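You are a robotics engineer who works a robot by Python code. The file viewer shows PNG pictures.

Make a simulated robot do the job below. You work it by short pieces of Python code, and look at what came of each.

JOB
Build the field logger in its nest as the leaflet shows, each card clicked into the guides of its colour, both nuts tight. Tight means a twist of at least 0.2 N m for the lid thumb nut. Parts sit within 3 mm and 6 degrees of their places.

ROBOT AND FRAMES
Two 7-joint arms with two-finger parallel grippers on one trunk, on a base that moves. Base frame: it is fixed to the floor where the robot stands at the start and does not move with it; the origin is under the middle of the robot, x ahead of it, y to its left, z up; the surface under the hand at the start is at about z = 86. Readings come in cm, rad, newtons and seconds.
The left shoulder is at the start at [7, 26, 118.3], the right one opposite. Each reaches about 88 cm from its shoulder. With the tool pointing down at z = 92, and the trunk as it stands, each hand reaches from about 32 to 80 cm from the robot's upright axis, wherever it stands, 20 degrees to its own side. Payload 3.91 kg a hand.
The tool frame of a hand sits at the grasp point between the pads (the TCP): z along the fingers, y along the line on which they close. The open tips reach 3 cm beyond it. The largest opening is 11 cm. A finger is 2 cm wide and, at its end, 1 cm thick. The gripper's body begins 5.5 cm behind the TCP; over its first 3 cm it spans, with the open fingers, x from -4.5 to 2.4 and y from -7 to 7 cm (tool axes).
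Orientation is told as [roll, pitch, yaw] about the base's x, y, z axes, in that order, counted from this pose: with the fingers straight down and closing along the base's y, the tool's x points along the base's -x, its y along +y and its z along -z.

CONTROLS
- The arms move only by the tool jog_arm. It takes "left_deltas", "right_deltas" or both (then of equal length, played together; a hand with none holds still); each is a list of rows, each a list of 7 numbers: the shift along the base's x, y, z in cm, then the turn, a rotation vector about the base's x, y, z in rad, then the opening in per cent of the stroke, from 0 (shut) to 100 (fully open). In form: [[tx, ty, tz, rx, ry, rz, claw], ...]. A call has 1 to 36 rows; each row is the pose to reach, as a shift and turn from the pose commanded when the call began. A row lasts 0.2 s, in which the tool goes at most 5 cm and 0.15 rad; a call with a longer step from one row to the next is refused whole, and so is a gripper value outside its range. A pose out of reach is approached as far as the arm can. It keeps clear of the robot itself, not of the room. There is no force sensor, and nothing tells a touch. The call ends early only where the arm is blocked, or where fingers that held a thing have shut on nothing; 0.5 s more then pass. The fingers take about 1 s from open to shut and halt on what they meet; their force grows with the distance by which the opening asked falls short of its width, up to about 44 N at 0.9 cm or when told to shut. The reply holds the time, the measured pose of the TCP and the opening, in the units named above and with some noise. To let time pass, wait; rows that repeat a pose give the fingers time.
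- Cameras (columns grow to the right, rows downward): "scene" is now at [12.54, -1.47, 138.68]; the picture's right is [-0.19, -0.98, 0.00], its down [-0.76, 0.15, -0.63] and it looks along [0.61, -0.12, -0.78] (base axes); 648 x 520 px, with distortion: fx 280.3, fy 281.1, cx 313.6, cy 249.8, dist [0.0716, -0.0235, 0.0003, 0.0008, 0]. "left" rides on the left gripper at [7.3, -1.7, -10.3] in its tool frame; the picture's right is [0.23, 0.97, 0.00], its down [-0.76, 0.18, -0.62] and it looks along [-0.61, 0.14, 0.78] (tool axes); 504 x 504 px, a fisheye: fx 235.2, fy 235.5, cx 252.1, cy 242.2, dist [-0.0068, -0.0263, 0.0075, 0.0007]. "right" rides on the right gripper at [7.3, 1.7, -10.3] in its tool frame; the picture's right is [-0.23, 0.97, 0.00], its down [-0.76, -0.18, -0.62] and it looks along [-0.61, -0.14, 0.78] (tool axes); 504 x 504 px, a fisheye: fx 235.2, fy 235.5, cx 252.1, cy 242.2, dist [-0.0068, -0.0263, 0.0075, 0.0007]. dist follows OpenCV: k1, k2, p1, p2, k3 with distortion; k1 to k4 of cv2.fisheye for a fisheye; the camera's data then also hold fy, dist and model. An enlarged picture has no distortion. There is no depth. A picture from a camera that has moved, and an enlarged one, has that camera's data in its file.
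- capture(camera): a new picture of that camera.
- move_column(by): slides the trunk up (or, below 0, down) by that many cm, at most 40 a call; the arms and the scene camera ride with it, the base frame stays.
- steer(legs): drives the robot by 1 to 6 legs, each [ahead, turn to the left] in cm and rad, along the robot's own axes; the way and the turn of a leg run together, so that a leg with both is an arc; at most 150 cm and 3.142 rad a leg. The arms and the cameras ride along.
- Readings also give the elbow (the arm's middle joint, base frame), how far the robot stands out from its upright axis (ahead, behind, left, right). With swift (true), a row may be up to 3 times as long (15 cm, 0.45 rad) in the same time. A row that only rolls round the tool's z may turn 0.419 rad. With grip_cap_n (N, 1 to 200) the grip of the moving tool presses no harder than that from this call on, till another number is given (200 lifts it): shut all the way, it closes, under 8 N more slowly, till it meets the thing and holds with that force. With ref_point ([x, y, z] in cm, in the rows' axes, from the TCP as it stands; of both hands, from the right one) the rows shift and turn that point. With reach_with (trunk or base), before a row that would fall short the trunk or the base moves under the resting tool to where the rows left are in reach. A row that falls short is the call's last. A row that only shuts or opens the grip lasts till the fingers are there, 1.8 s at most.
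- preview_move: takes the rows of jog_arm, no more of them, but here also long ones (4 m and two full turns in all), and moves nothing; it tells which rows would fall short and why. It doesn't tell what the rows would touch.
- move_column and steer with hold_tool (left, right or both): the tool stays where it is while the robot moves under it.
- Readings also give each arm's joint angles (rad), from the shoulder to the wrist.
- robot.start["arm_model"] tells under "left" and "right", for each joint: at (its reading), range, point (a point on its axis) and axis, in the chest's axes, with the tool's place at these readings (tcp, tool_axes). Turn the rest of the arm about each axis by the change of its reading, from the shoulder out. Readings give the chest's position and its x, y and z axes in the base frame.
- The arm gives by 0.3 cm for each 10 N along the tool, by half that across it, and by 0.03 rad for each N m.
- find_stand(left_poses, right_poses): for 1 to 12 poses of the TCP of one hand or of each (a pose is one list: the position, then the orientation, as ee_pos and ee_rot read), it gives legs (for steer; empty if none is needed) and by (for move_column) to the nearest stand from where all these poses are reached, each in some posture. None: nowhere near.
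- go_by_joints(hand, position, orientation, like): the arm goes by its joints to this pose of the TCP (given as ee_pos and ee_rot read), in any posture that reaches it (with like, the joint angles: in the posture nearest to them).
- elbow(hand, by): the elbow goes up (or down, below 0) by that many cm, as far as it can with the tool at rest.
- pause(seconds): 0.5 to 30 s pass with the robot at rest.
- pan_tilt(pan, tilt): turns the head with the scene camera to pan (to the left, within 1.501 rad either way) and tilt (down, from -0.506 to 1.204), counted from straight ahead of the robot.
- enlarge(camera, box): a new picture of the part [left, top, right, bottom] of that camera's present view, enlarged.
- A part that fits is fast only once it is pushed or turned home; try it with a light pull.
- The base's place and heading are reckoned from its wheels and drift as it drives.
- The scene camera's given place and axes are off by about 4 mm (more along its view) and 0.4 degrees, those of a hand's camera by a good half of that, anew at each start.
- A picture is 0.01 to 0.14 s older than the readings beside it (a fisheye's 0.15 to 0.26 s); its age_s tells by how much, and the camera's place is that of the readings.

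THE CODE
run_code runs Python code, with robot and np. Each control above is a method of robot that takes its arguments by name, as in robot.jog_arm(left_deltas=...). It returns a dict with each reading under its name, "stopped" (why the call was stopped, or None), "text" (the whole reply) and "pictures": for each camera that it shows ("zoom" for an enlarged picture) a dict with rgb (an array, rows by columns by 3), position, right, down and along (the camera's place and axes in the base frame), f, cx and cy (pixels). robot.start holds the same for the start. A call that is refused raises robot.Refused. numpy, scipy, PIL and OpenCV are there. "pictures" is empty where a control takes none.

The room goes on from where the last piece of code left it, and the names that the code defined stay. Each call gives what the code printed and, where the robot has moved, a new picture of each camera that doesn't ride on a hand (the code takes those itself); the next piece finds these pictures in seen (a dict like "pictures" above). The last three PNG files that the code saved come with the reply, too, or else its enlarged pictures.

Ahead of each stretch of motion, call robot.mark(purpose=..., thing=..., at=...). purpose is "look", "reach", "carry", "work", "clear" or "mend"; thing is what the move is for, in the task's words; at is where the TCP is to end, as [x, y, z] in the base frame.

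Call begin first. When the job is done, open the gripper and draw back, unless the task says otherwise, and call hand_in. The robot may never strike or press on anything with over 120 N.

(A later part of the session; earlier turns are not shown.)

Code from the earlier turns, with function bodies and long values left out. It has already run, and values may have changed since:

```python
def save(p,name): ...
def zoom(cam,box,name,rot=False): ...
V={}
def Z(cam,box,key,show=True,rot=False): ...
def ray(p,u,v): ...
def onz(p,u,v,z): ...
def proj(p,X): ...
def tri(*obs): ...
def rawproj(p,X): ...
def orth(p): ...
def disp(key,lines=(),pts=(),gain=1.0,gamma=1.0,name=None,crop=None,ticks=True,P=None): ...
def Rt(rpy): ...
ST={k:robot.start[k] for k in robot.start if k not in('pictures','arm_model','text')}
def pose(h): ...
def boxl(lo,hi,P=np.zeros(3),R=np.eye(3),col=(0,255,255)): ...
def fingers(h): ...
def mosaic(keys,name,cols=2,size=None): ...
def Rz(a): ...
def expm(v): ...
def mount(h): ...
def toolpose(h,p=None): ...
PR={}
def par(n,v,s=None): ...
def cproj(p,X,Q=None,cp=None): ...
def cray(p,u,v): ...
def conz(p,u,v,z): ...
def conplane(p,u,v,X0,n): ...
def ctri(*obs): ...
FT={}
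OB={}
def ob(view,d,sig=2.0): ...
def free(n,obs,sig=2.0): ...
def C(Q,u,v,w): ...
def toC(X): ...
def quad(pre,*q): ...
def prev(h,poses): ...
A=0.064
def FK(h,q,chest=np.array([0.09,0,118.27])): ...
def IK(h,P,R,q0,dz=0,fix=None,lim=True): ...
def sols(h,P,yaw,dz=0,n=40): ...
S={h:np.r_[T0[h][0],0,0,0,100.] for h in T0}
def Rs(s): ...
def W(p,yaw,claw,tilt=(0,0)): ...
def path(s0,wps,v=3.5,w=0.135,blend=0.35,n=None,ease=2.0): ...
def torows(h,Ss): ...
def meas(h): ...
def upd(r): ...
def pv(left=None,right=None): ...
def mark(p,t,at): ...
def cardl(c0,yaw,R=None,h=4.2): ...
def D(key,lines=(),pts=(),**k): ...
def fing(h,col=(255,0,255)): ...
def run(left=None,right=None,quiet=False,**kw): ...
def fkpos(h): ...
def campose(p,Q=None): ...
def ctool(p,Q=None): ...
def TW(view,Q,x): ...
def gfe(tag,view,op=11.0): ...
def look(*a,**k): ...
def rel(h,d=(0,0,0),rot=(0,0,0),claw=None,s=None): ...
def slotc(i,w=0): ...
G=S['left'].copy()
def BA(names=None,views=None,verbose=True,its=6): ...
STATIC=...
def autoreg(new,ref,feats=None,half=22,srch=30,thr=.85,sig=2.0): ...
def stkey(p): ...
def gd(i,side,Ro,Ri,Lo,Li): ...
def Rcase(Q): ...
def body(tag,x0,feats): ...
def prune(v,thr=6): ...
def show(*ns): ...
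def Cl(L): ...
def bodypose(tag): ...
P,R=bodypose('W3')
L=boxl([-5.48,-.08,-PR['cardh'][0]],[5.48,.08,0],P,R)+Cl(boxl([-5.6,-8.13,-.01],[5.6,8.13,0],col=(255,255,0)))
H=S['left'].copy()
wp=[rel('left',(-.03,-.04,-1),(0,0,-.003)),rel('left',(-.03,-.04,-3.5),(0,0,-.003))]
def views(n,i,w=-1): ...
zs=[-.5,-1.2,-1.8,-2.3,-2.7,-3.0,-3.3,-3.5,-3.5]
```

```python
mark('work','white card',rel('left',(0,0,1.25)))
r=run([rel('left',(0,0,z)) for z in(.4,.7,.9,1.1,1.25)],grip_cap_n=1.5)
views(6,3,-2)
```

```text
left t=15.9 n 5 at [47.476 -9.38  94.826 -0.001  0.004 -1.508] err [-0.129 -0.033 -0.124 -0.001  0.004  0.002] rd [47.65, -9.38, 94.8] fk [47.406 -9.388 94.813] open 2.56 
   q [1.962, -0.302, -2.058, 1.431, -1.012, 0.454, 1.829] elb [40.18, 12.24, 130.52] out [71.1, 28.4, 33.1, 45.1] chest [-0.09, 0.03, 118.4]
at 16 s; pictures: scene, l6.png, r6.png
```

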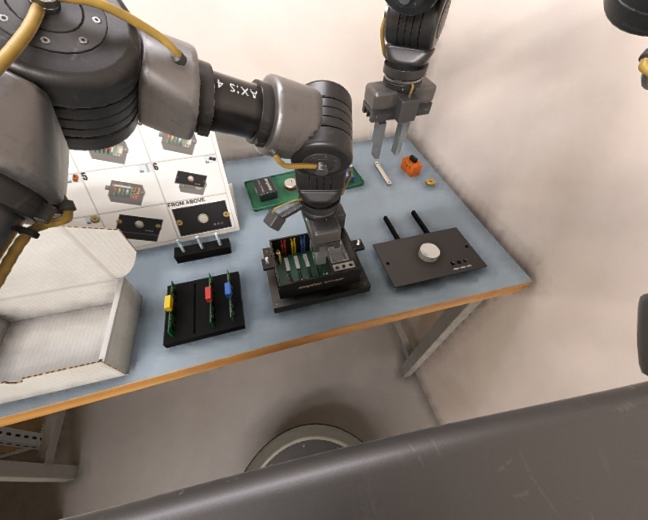

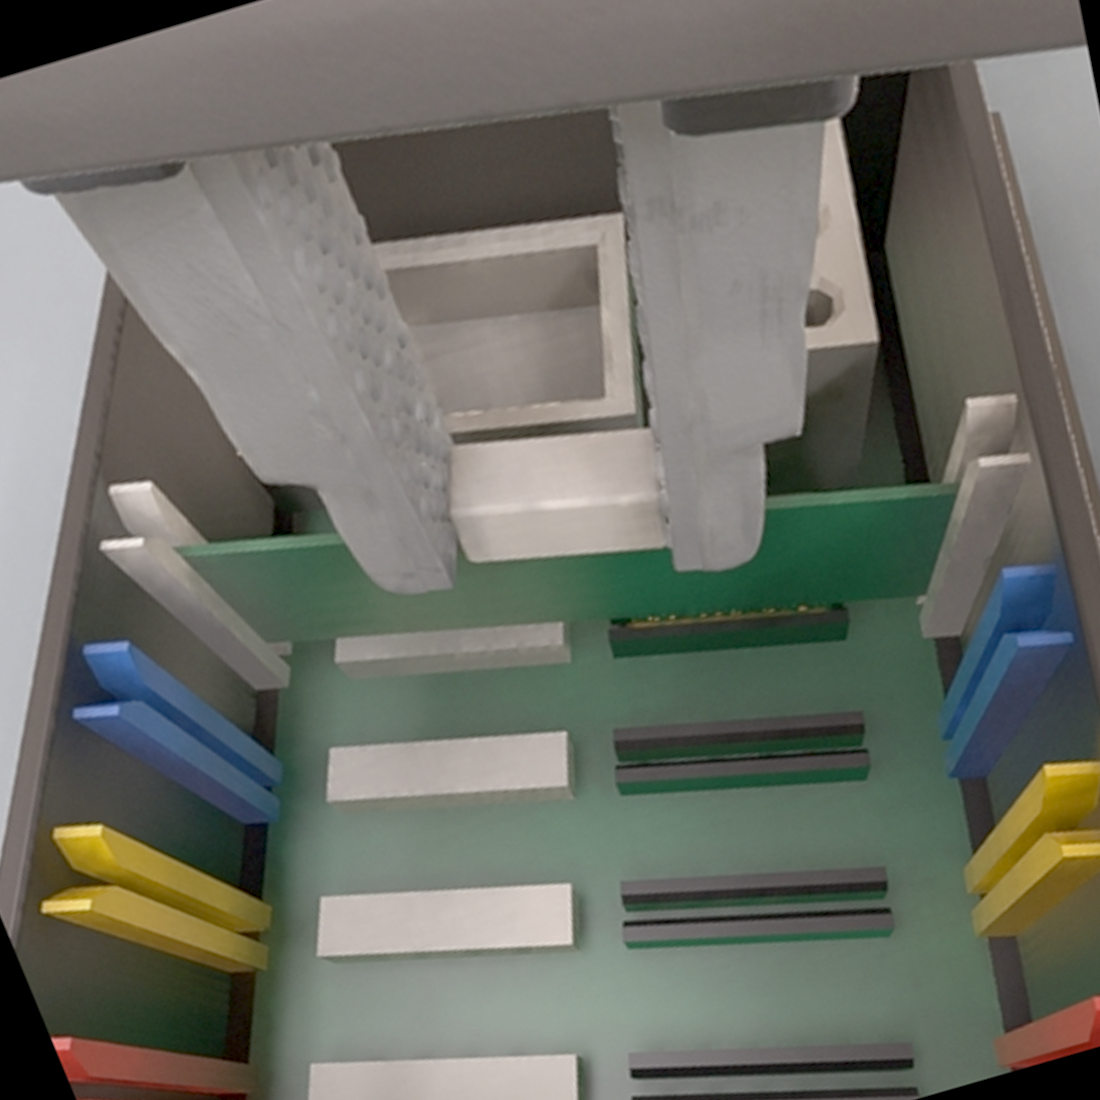

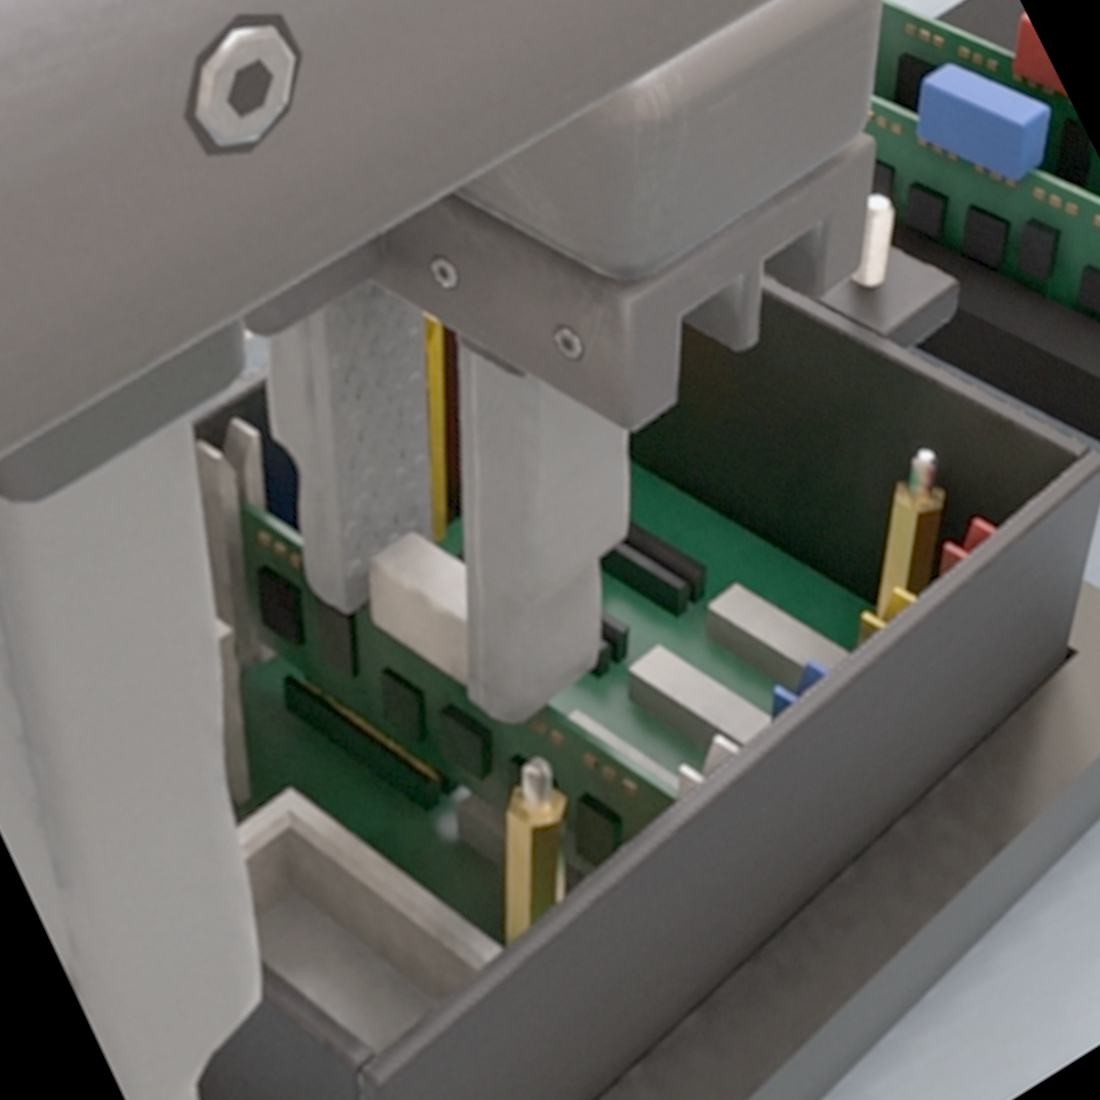

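```python
views(7,3,-2);print(meas('left'))
def newst(*ks):
    for k in ks:V[k]['sk']='st_'+k
for n in(4,5,6,7):
    newst('l%d'%n);autoreg('l%d'%n,'l3',feats=[f for f in STATIC if f[:2] in('g0','g1','g2','gi','go')],half=16,thr=.8);prune('l%d'%n,14)
    BA(['st'],['l%d'%n]);print(n,toC(ctool('l%d'%n)[0]),PR['st_l%d'%n])
ks=[]
for n in(5,6,7):
    q=cproj(V['l%d'%n],C(PR,-2.2,-1,-4.8));D('l%d'%n,crop=(q[0]-150,q[1]-50,q[0]+150,q[1]+50),gamma=.5,name='t%d'%n);ks.append('t%d'%n)
    q=cproj(V['l%d'%n],C(PR,3.2,-1,-4.8));D('l%d'%n,crop=(q[0]-150,q[1]-50,q[0]+150,q[1]+50),gamma=.5,name='u%d'%n);ks.append('u%d'%n)
mosaic(ks,'m',2)
```

```text
[47.476 -9.38  94.826 -0.001  0.004 -1.508]
auto l4 28 / 32
l4 28 rms 2.7 [('gi3BL', [10.0, -3.0]), ('gi3FL', [-8.0, -0.1])]; 
4 [-0.064 -1.023  4.413] [-0.151 -0.088  0.033  0.     0.001 -0.   ]
auto l5 27 / 28
l5 27 rms 1.3 []; 
5 [-0.095 -0.999  1.691] [ 0.158 -0.019  0.035 -0.     0.    -0.   ]
auto l6 27 / 28
l6 21 rms 1.9 []; 
6 [-0.105 -0.999  1.804] [ 0.092 -0.023 -0.26   0.003 -0.003 -0.004]
auto l7 27 / 28
l7 21 rms 1.9 []; 
7 [-0.105 -0.999  1.804] [ 0.092 -0.023 -0.26   0.003 -0.003 -0.004]
at 16 s; pictures: l7.png, r7.png, m.png
```

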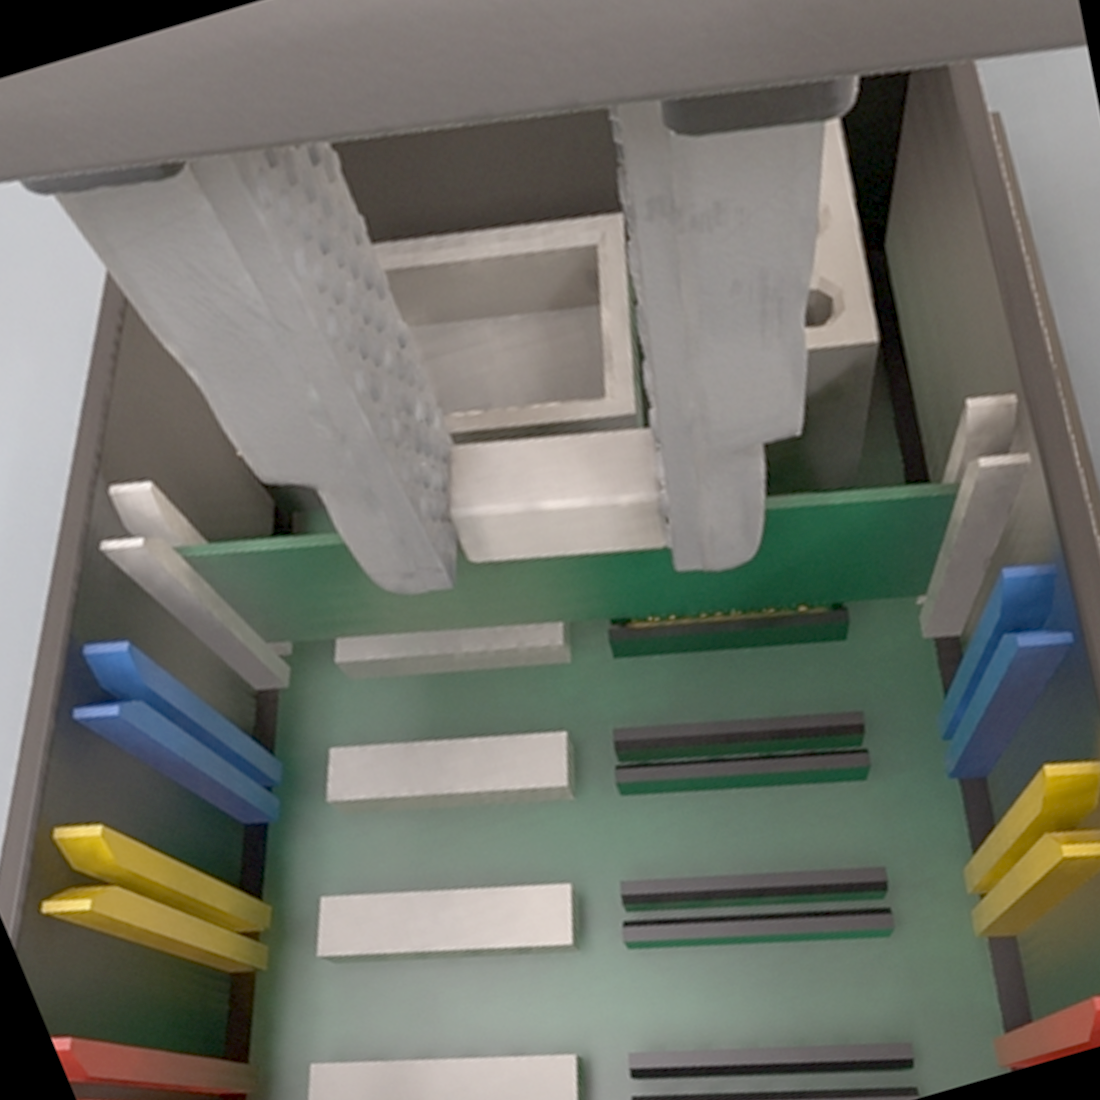

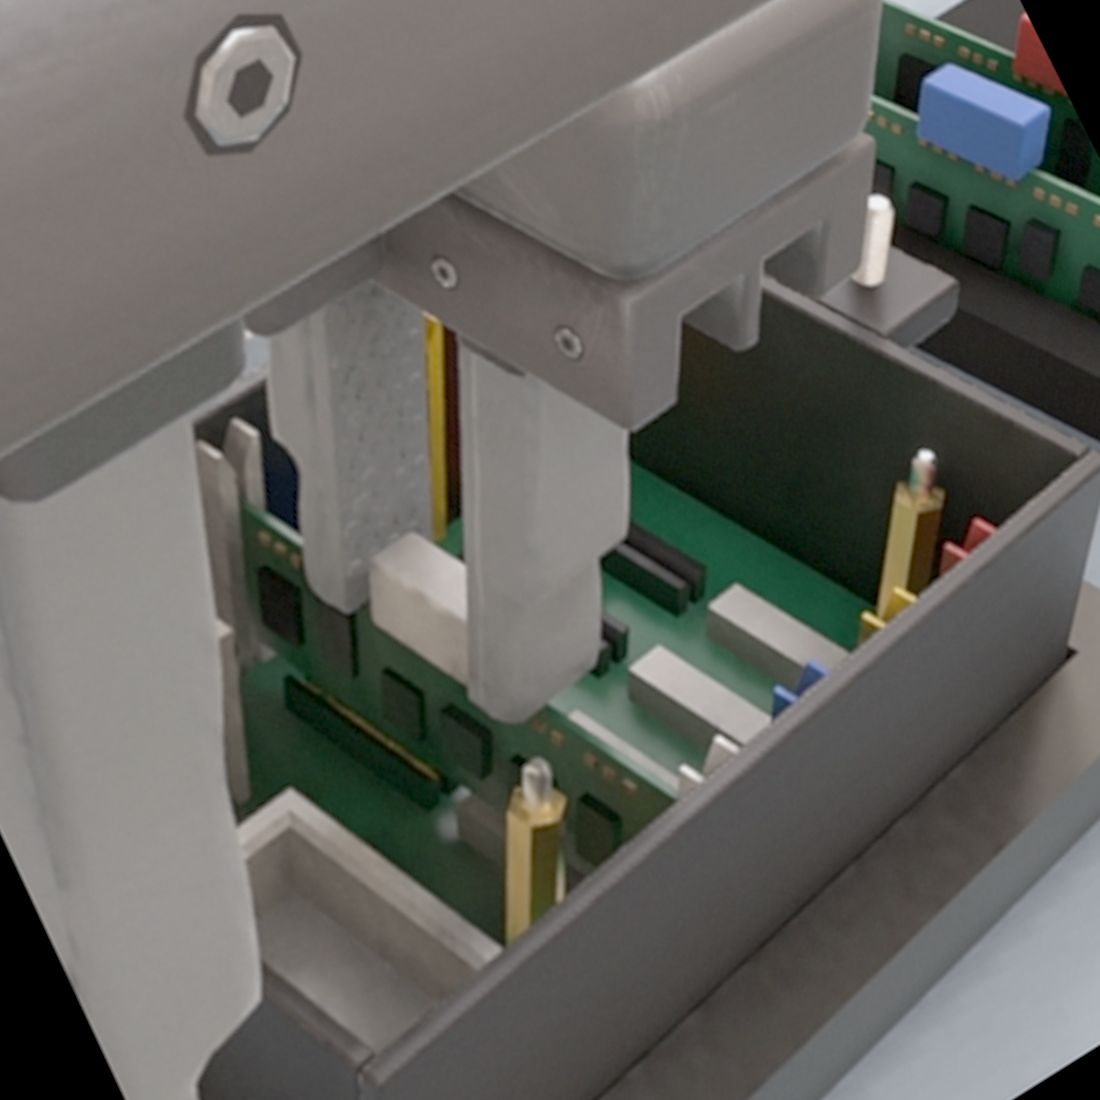

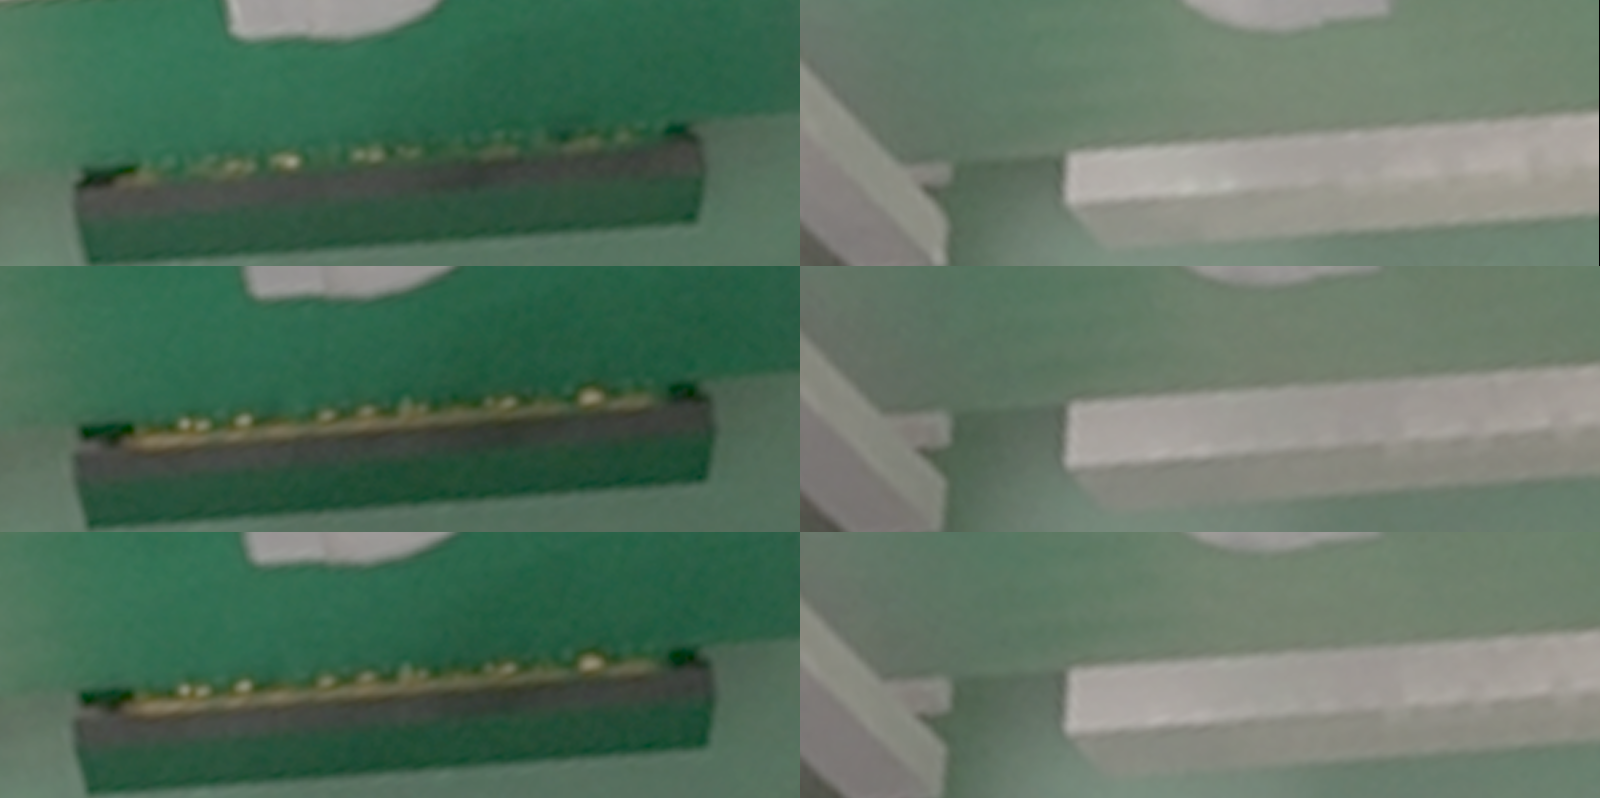

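```python
for n in(4,5,7):
    k='s%d'%n;newst(k);autoreg(k,'s3')
    print({f:np.round(OB[(k,f)][0]-cproj(V[k],FT[f](PR)),1).tolist() for f in('cBR','cFL','cFR','postL','studR','h0','h2','g0BL','g0FL','g2FL') if (k,f) in OB})
D('s5',gamma=.6);D('s7',gamma=.6)
```

```text
auto s4 27 / 31
{'cBR': [1.4, -1.8], 'cFL': [-0.0, 0.6], 'postL': [1.2, -2.5], 'h0': [1.1, -1.2], 'h2': [2.1, -0.8], 'g0BL': [2.4, -1.1], 'g0FL': [0.2, -0.8], 'g2FL': [-0.1, -1.0]}
auto s5 24 / 31
{'cFL': [-1.2, 0.3], 'postL': [0.1, -2.6], 'h0': [0.1, -1.1], 'h2': [1.1, -0.8], 'g0BL': [1.8, -1.2], 'g0FL': [-1.2, -1.0], 'g2FL': [-1.0, -1.4]}
auto s7 25 / 31
{'cFL': [-0.5, -2.3], 'postL': [1.4, -5.3], 'h0': [0.9, -3.7], 'h2': [1.6, -3.4], 'g0BL': [2.4, -3.7], 'g0FL': [0.3, -3.6], 'g2FL': [-0.1, -3.9]}
at 16 s; pictures: s5.png, s7.png
```

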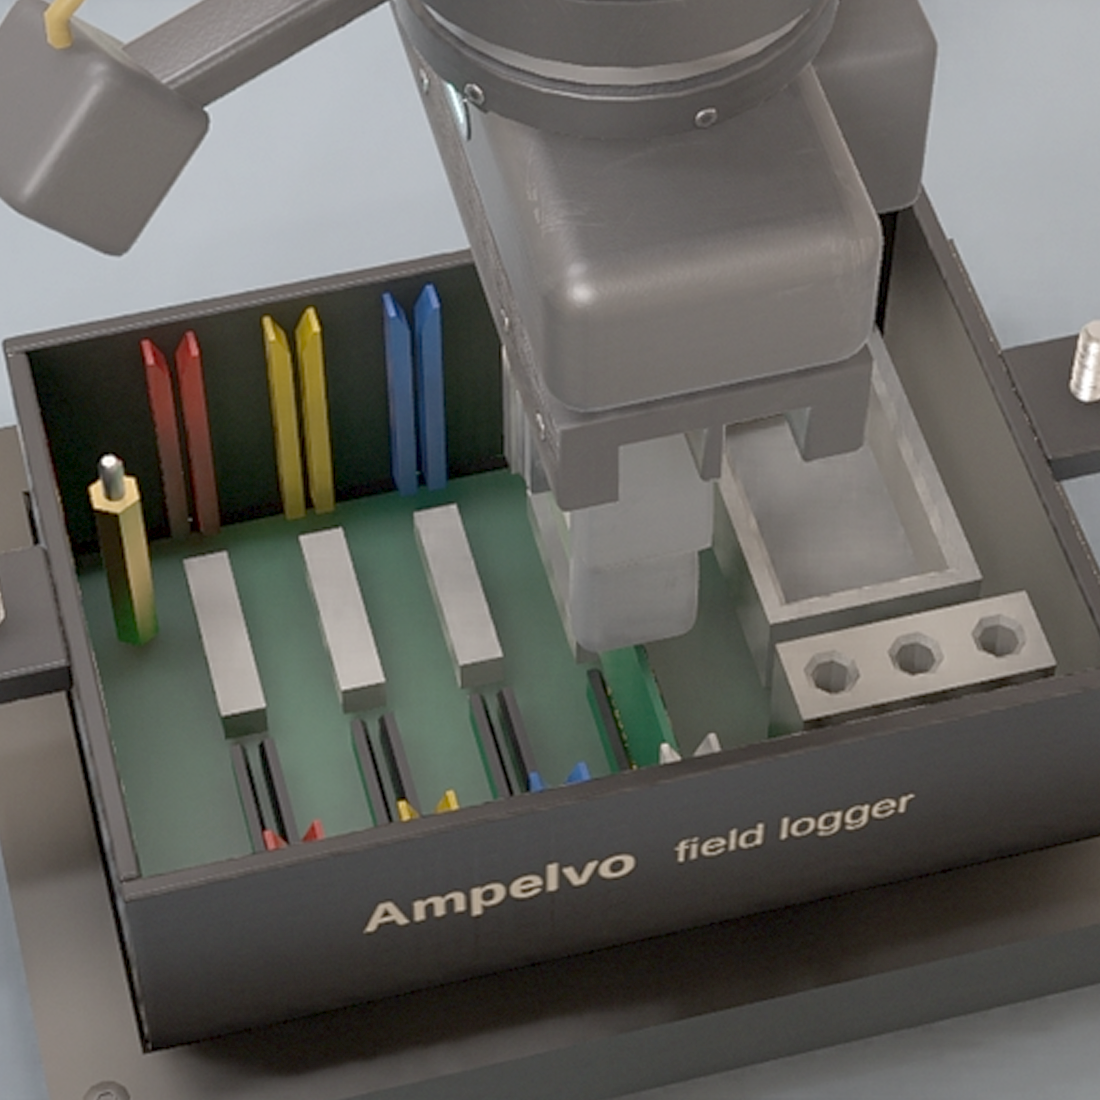

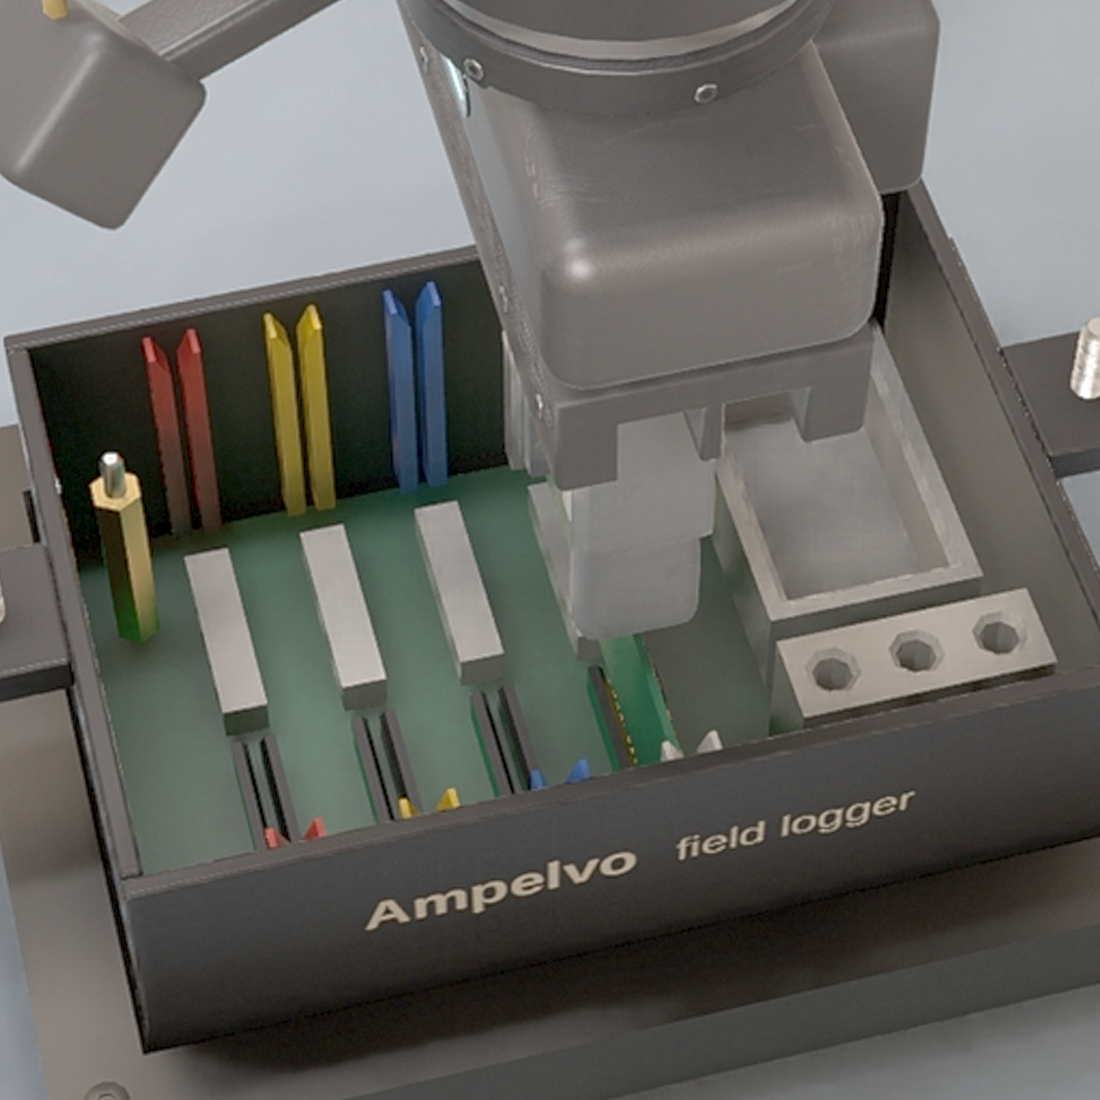

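```python
r=robot.pause(seconds=.5);upd(r);print(ST['clock'],ST['left_ee_pos'],ST['left_opening'],ST['chest position'],meas('left'))
views(8,3,-2)
GF=[f for f in STATIC if f[:2] in('g0','g1','g2','gi','go')]
n=8;newst('l%d'%n);autoreg('l%d'%n,'l3',feats=GF,half=16,thr=.8);prune('l%d'%n,14);BA(['st'],['l%d'%n]);print(n,toC(ctool('l%d'%n)[0]),PR['st_l%d'%n])
```

```text
16.4 [47.65, -9.39, 94.8] 2.56 [-0.08, 0.03, 118.4] [47.482 -9.387 94.832 -0.     0.005 -1.508]
auto l8 27 / 28
l8 27 rms 1.3 []; 
8 [-0.094 -0.98   2.068] [ 0.096  0.003 -0.001  0.001  0.    -0.001]
at 16 s; pictures: scene, l8.png, r8.png
```

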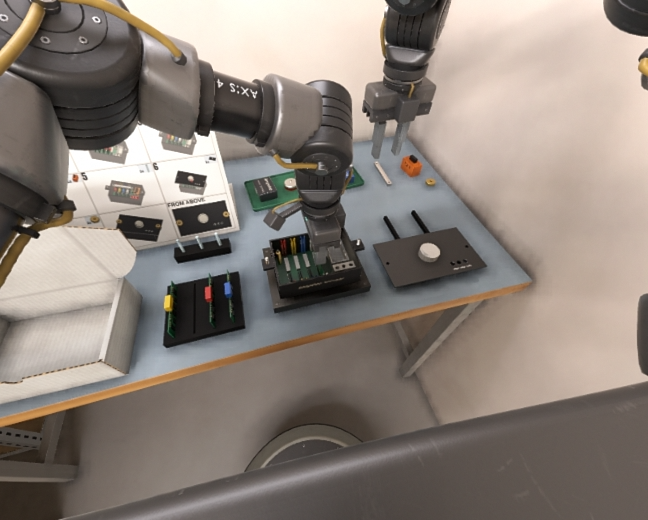

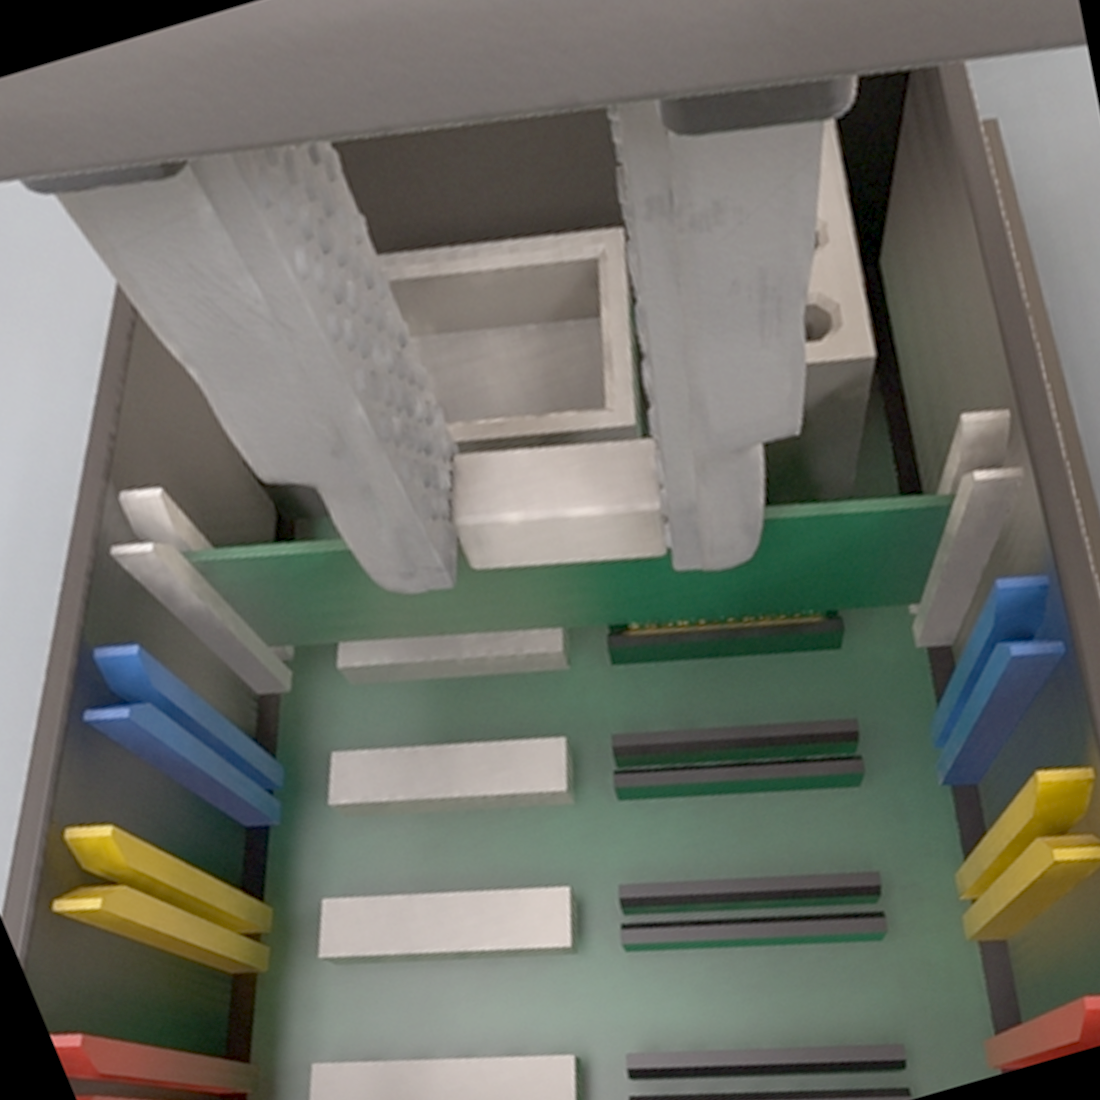

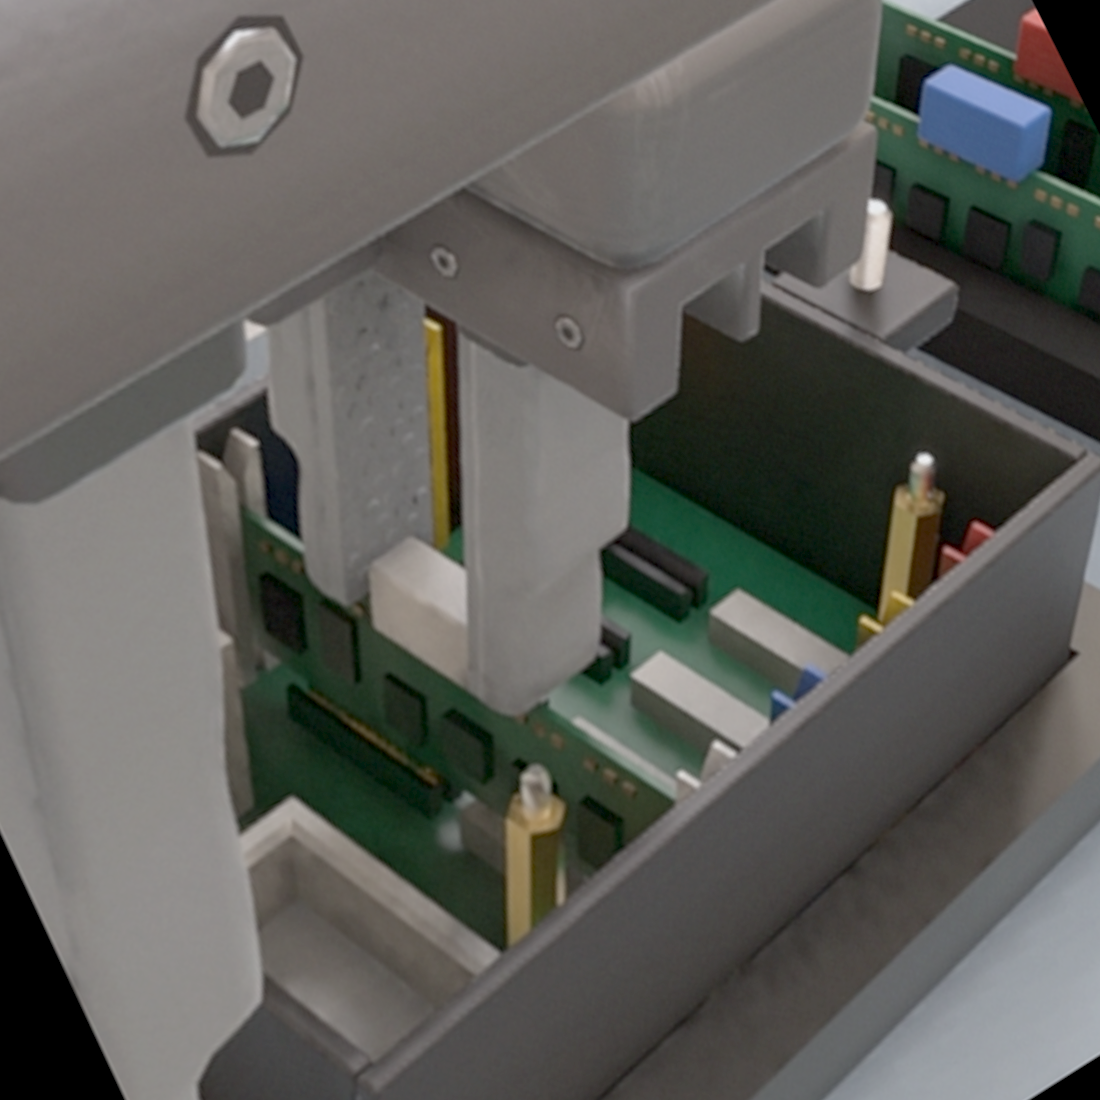

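```python
gB=rel('left',(*(PR['kB'][:2]-PR['kW'][:2]+[.02,-.05]),-.03),s=G,claw=36)
mark('reach','blue card',gB)
s1=rel('left',(0,0,.1),claw=36)
wp=[rel('left',(0,0,5),claw=36),rel('left',(0,0,6),s=gB),gB]
r=run(np.r_[[rel('left',claw=36)],path(s1,wp,v=2.6,blend=[2.5,2.5],ease=2.5),[gB]],grip_cap_n=200)
look('left',[43.4,9.4,90.5],7,'l9',up=(0,-1,0.3),N=1000,show=False);D('l9',cardl([*PR['kB'][:2],PR['card'][1]],A,h=2.7),gamma=.7)
look('right',C(PR,0,0,-3),7,'r9',up=(0,0,1),N=1000,gamma=.6)
```

```text
left t=20.2 n 16 at [43.464  9.296 93.459  0.001  0.001 -1.509] err [ 0.047 -0.182 -0.011  0.001  0.001 -0.003] rd [43.37, 9.29, 93.43] fk [43.537  9.296 93.532] open 3.99 
   q [1.974, 0.176, -2.075, 2.058, -1.016, 0.162, 1.887] elb [42.35, 29.96, 131.62] out [71.1, 28.4, 37.6, 45.1] chest [0.15, -0.01, 118.32]
at 20 s; pictures: scene, l9.png, r9.png
```

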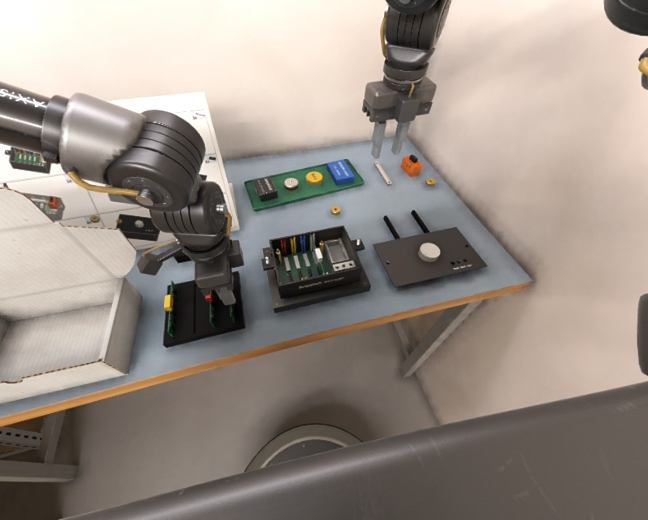

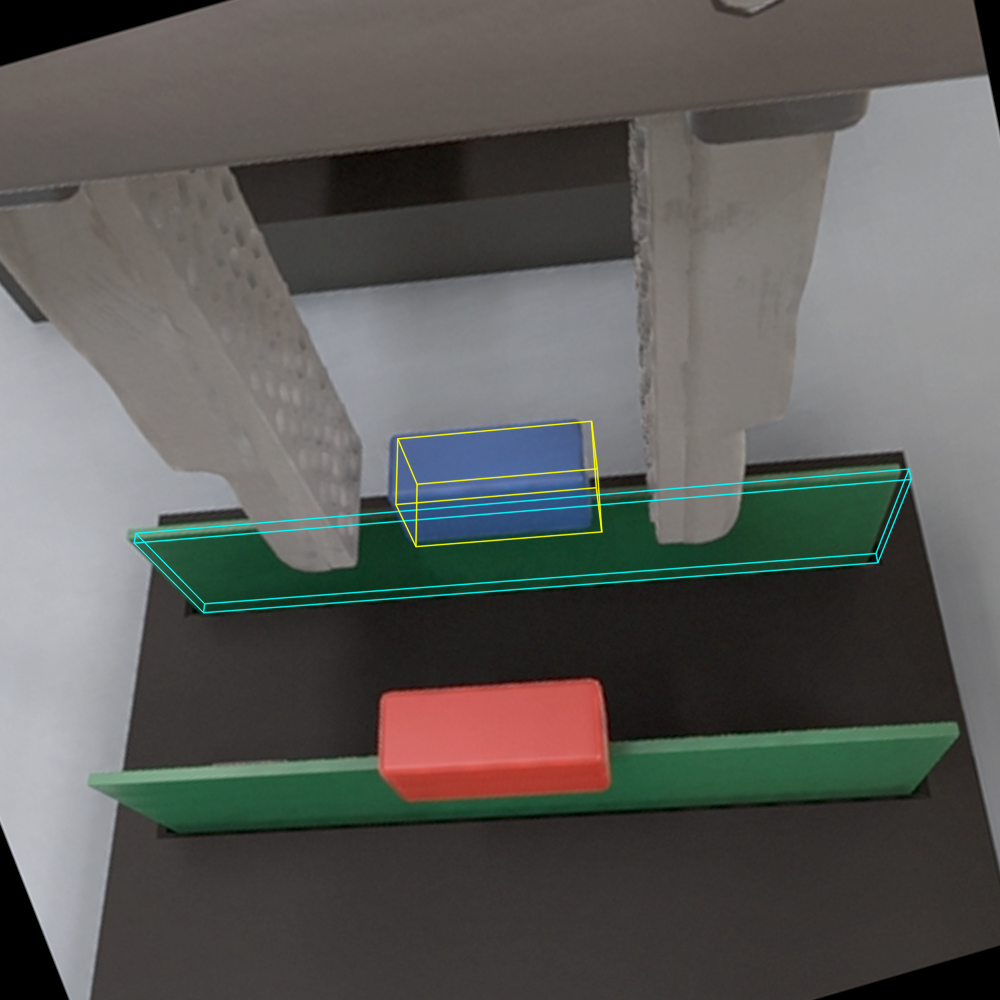

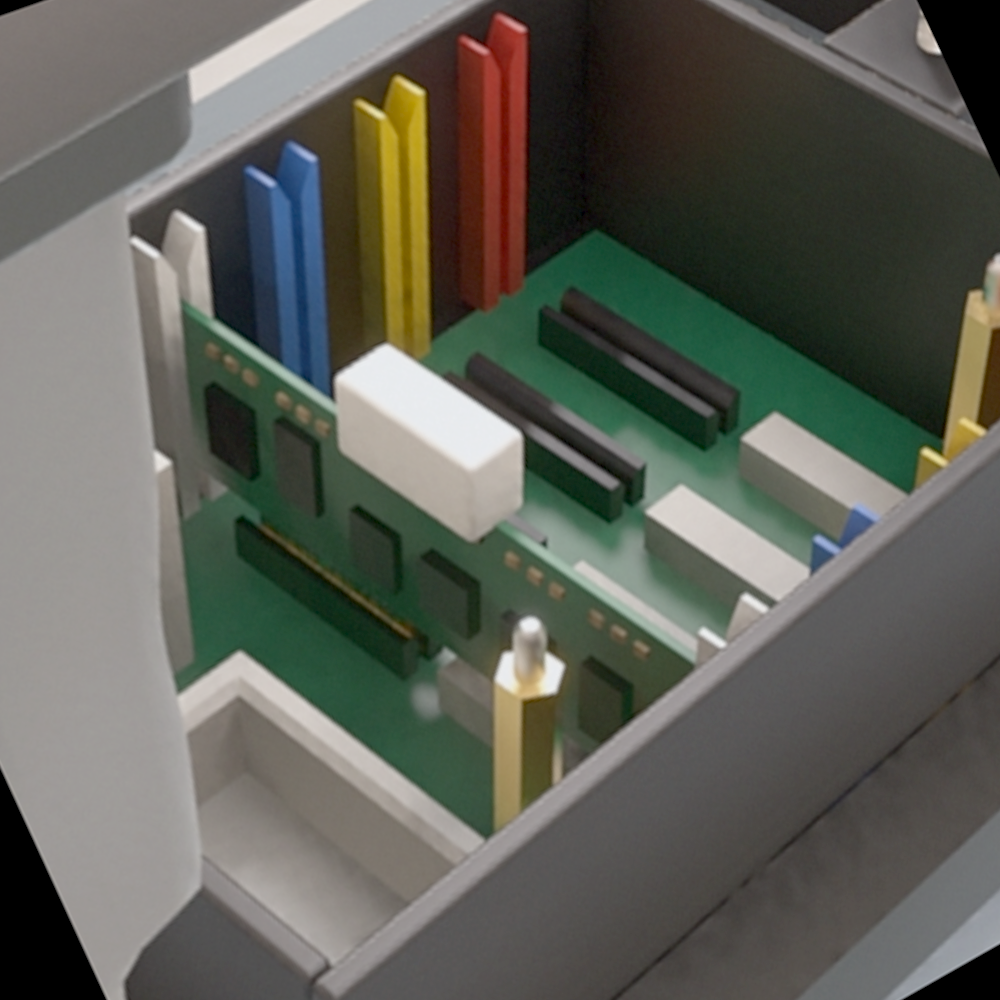

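```python
newst('l9');ob('l9',{'Bback':(128,535),'Bfront':(898,468),'Rback':(89,779),'Rfront':(958,729),'rackBRtop':(159,515)});BA(['st'],['l9'])
P,R=ctool('l9');e=PR['kB'][:2]-P[:2];print(P,e)
assert abs(e).max()<.3
g=rel('left',(*e,0),claw=30)
mark('reach','blue card',g)
r=run([g,rel('left',s=g,claw=0)])
assert 2.3<ST['left_opening']<2.7
hv=rel('left',(*(slotc(2)-slotc(3))[:2]+[.03,-.01],-.4),s=H)
mark('carry','blue card',hv)
wp=[rel('left',(0,0,9.0)),rel('left',(0,.5,2.7),s=hv),hv]
r=run(np.r_[path(S['left'],wp,v=3,blend=[3.5,2.5],ease=2.5),[hv]])
views(10,2,1);D('s10',gamma=.6)
```

```text
l9 5 rms 1.4 []; 
[43.346  9.344 93.43 ] [0.088 0.1  ]
left t=20.9 n 2 at [43.384  9.635 93.481 -0.     0.001 -1.511] err [-0.121  0.058  0.011 -0.     0.001 -0.004] rd [43.44, 9.38, 93.4] fk [43.563  9.4   93.553] open 2.46 
   q [1.974, 0.18, -2.075, 2.059, -1.016, 0.162, 1.881] elb [42.31, 30.13, 131.66] out [71.1, 28.4, 37.7, 45.1] chest [0.15, -0.01, 118.32]
left t=24.0 n 13 at [ 47.88   -6.951 100.267   0.003   0.002  -1.51 ] err [ 0.357  0.174 -0.033  0.003  0.002 -0.004] rd [47.85, -6.97, 100.34] fk [ 47.829  -7.097 100.373] open 2.46 
   q [2.07, -0.22, -2.005, 1.51, -1.047, 0.518, 1.819] elb [39.65, 14.8, 134.73] out [71.1, 28.4, 32.8, 45.1] chest [0.11, -0.06, 118.43]
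at 24 s; pictures: scene, l10.png, r10.png, s10.png
```

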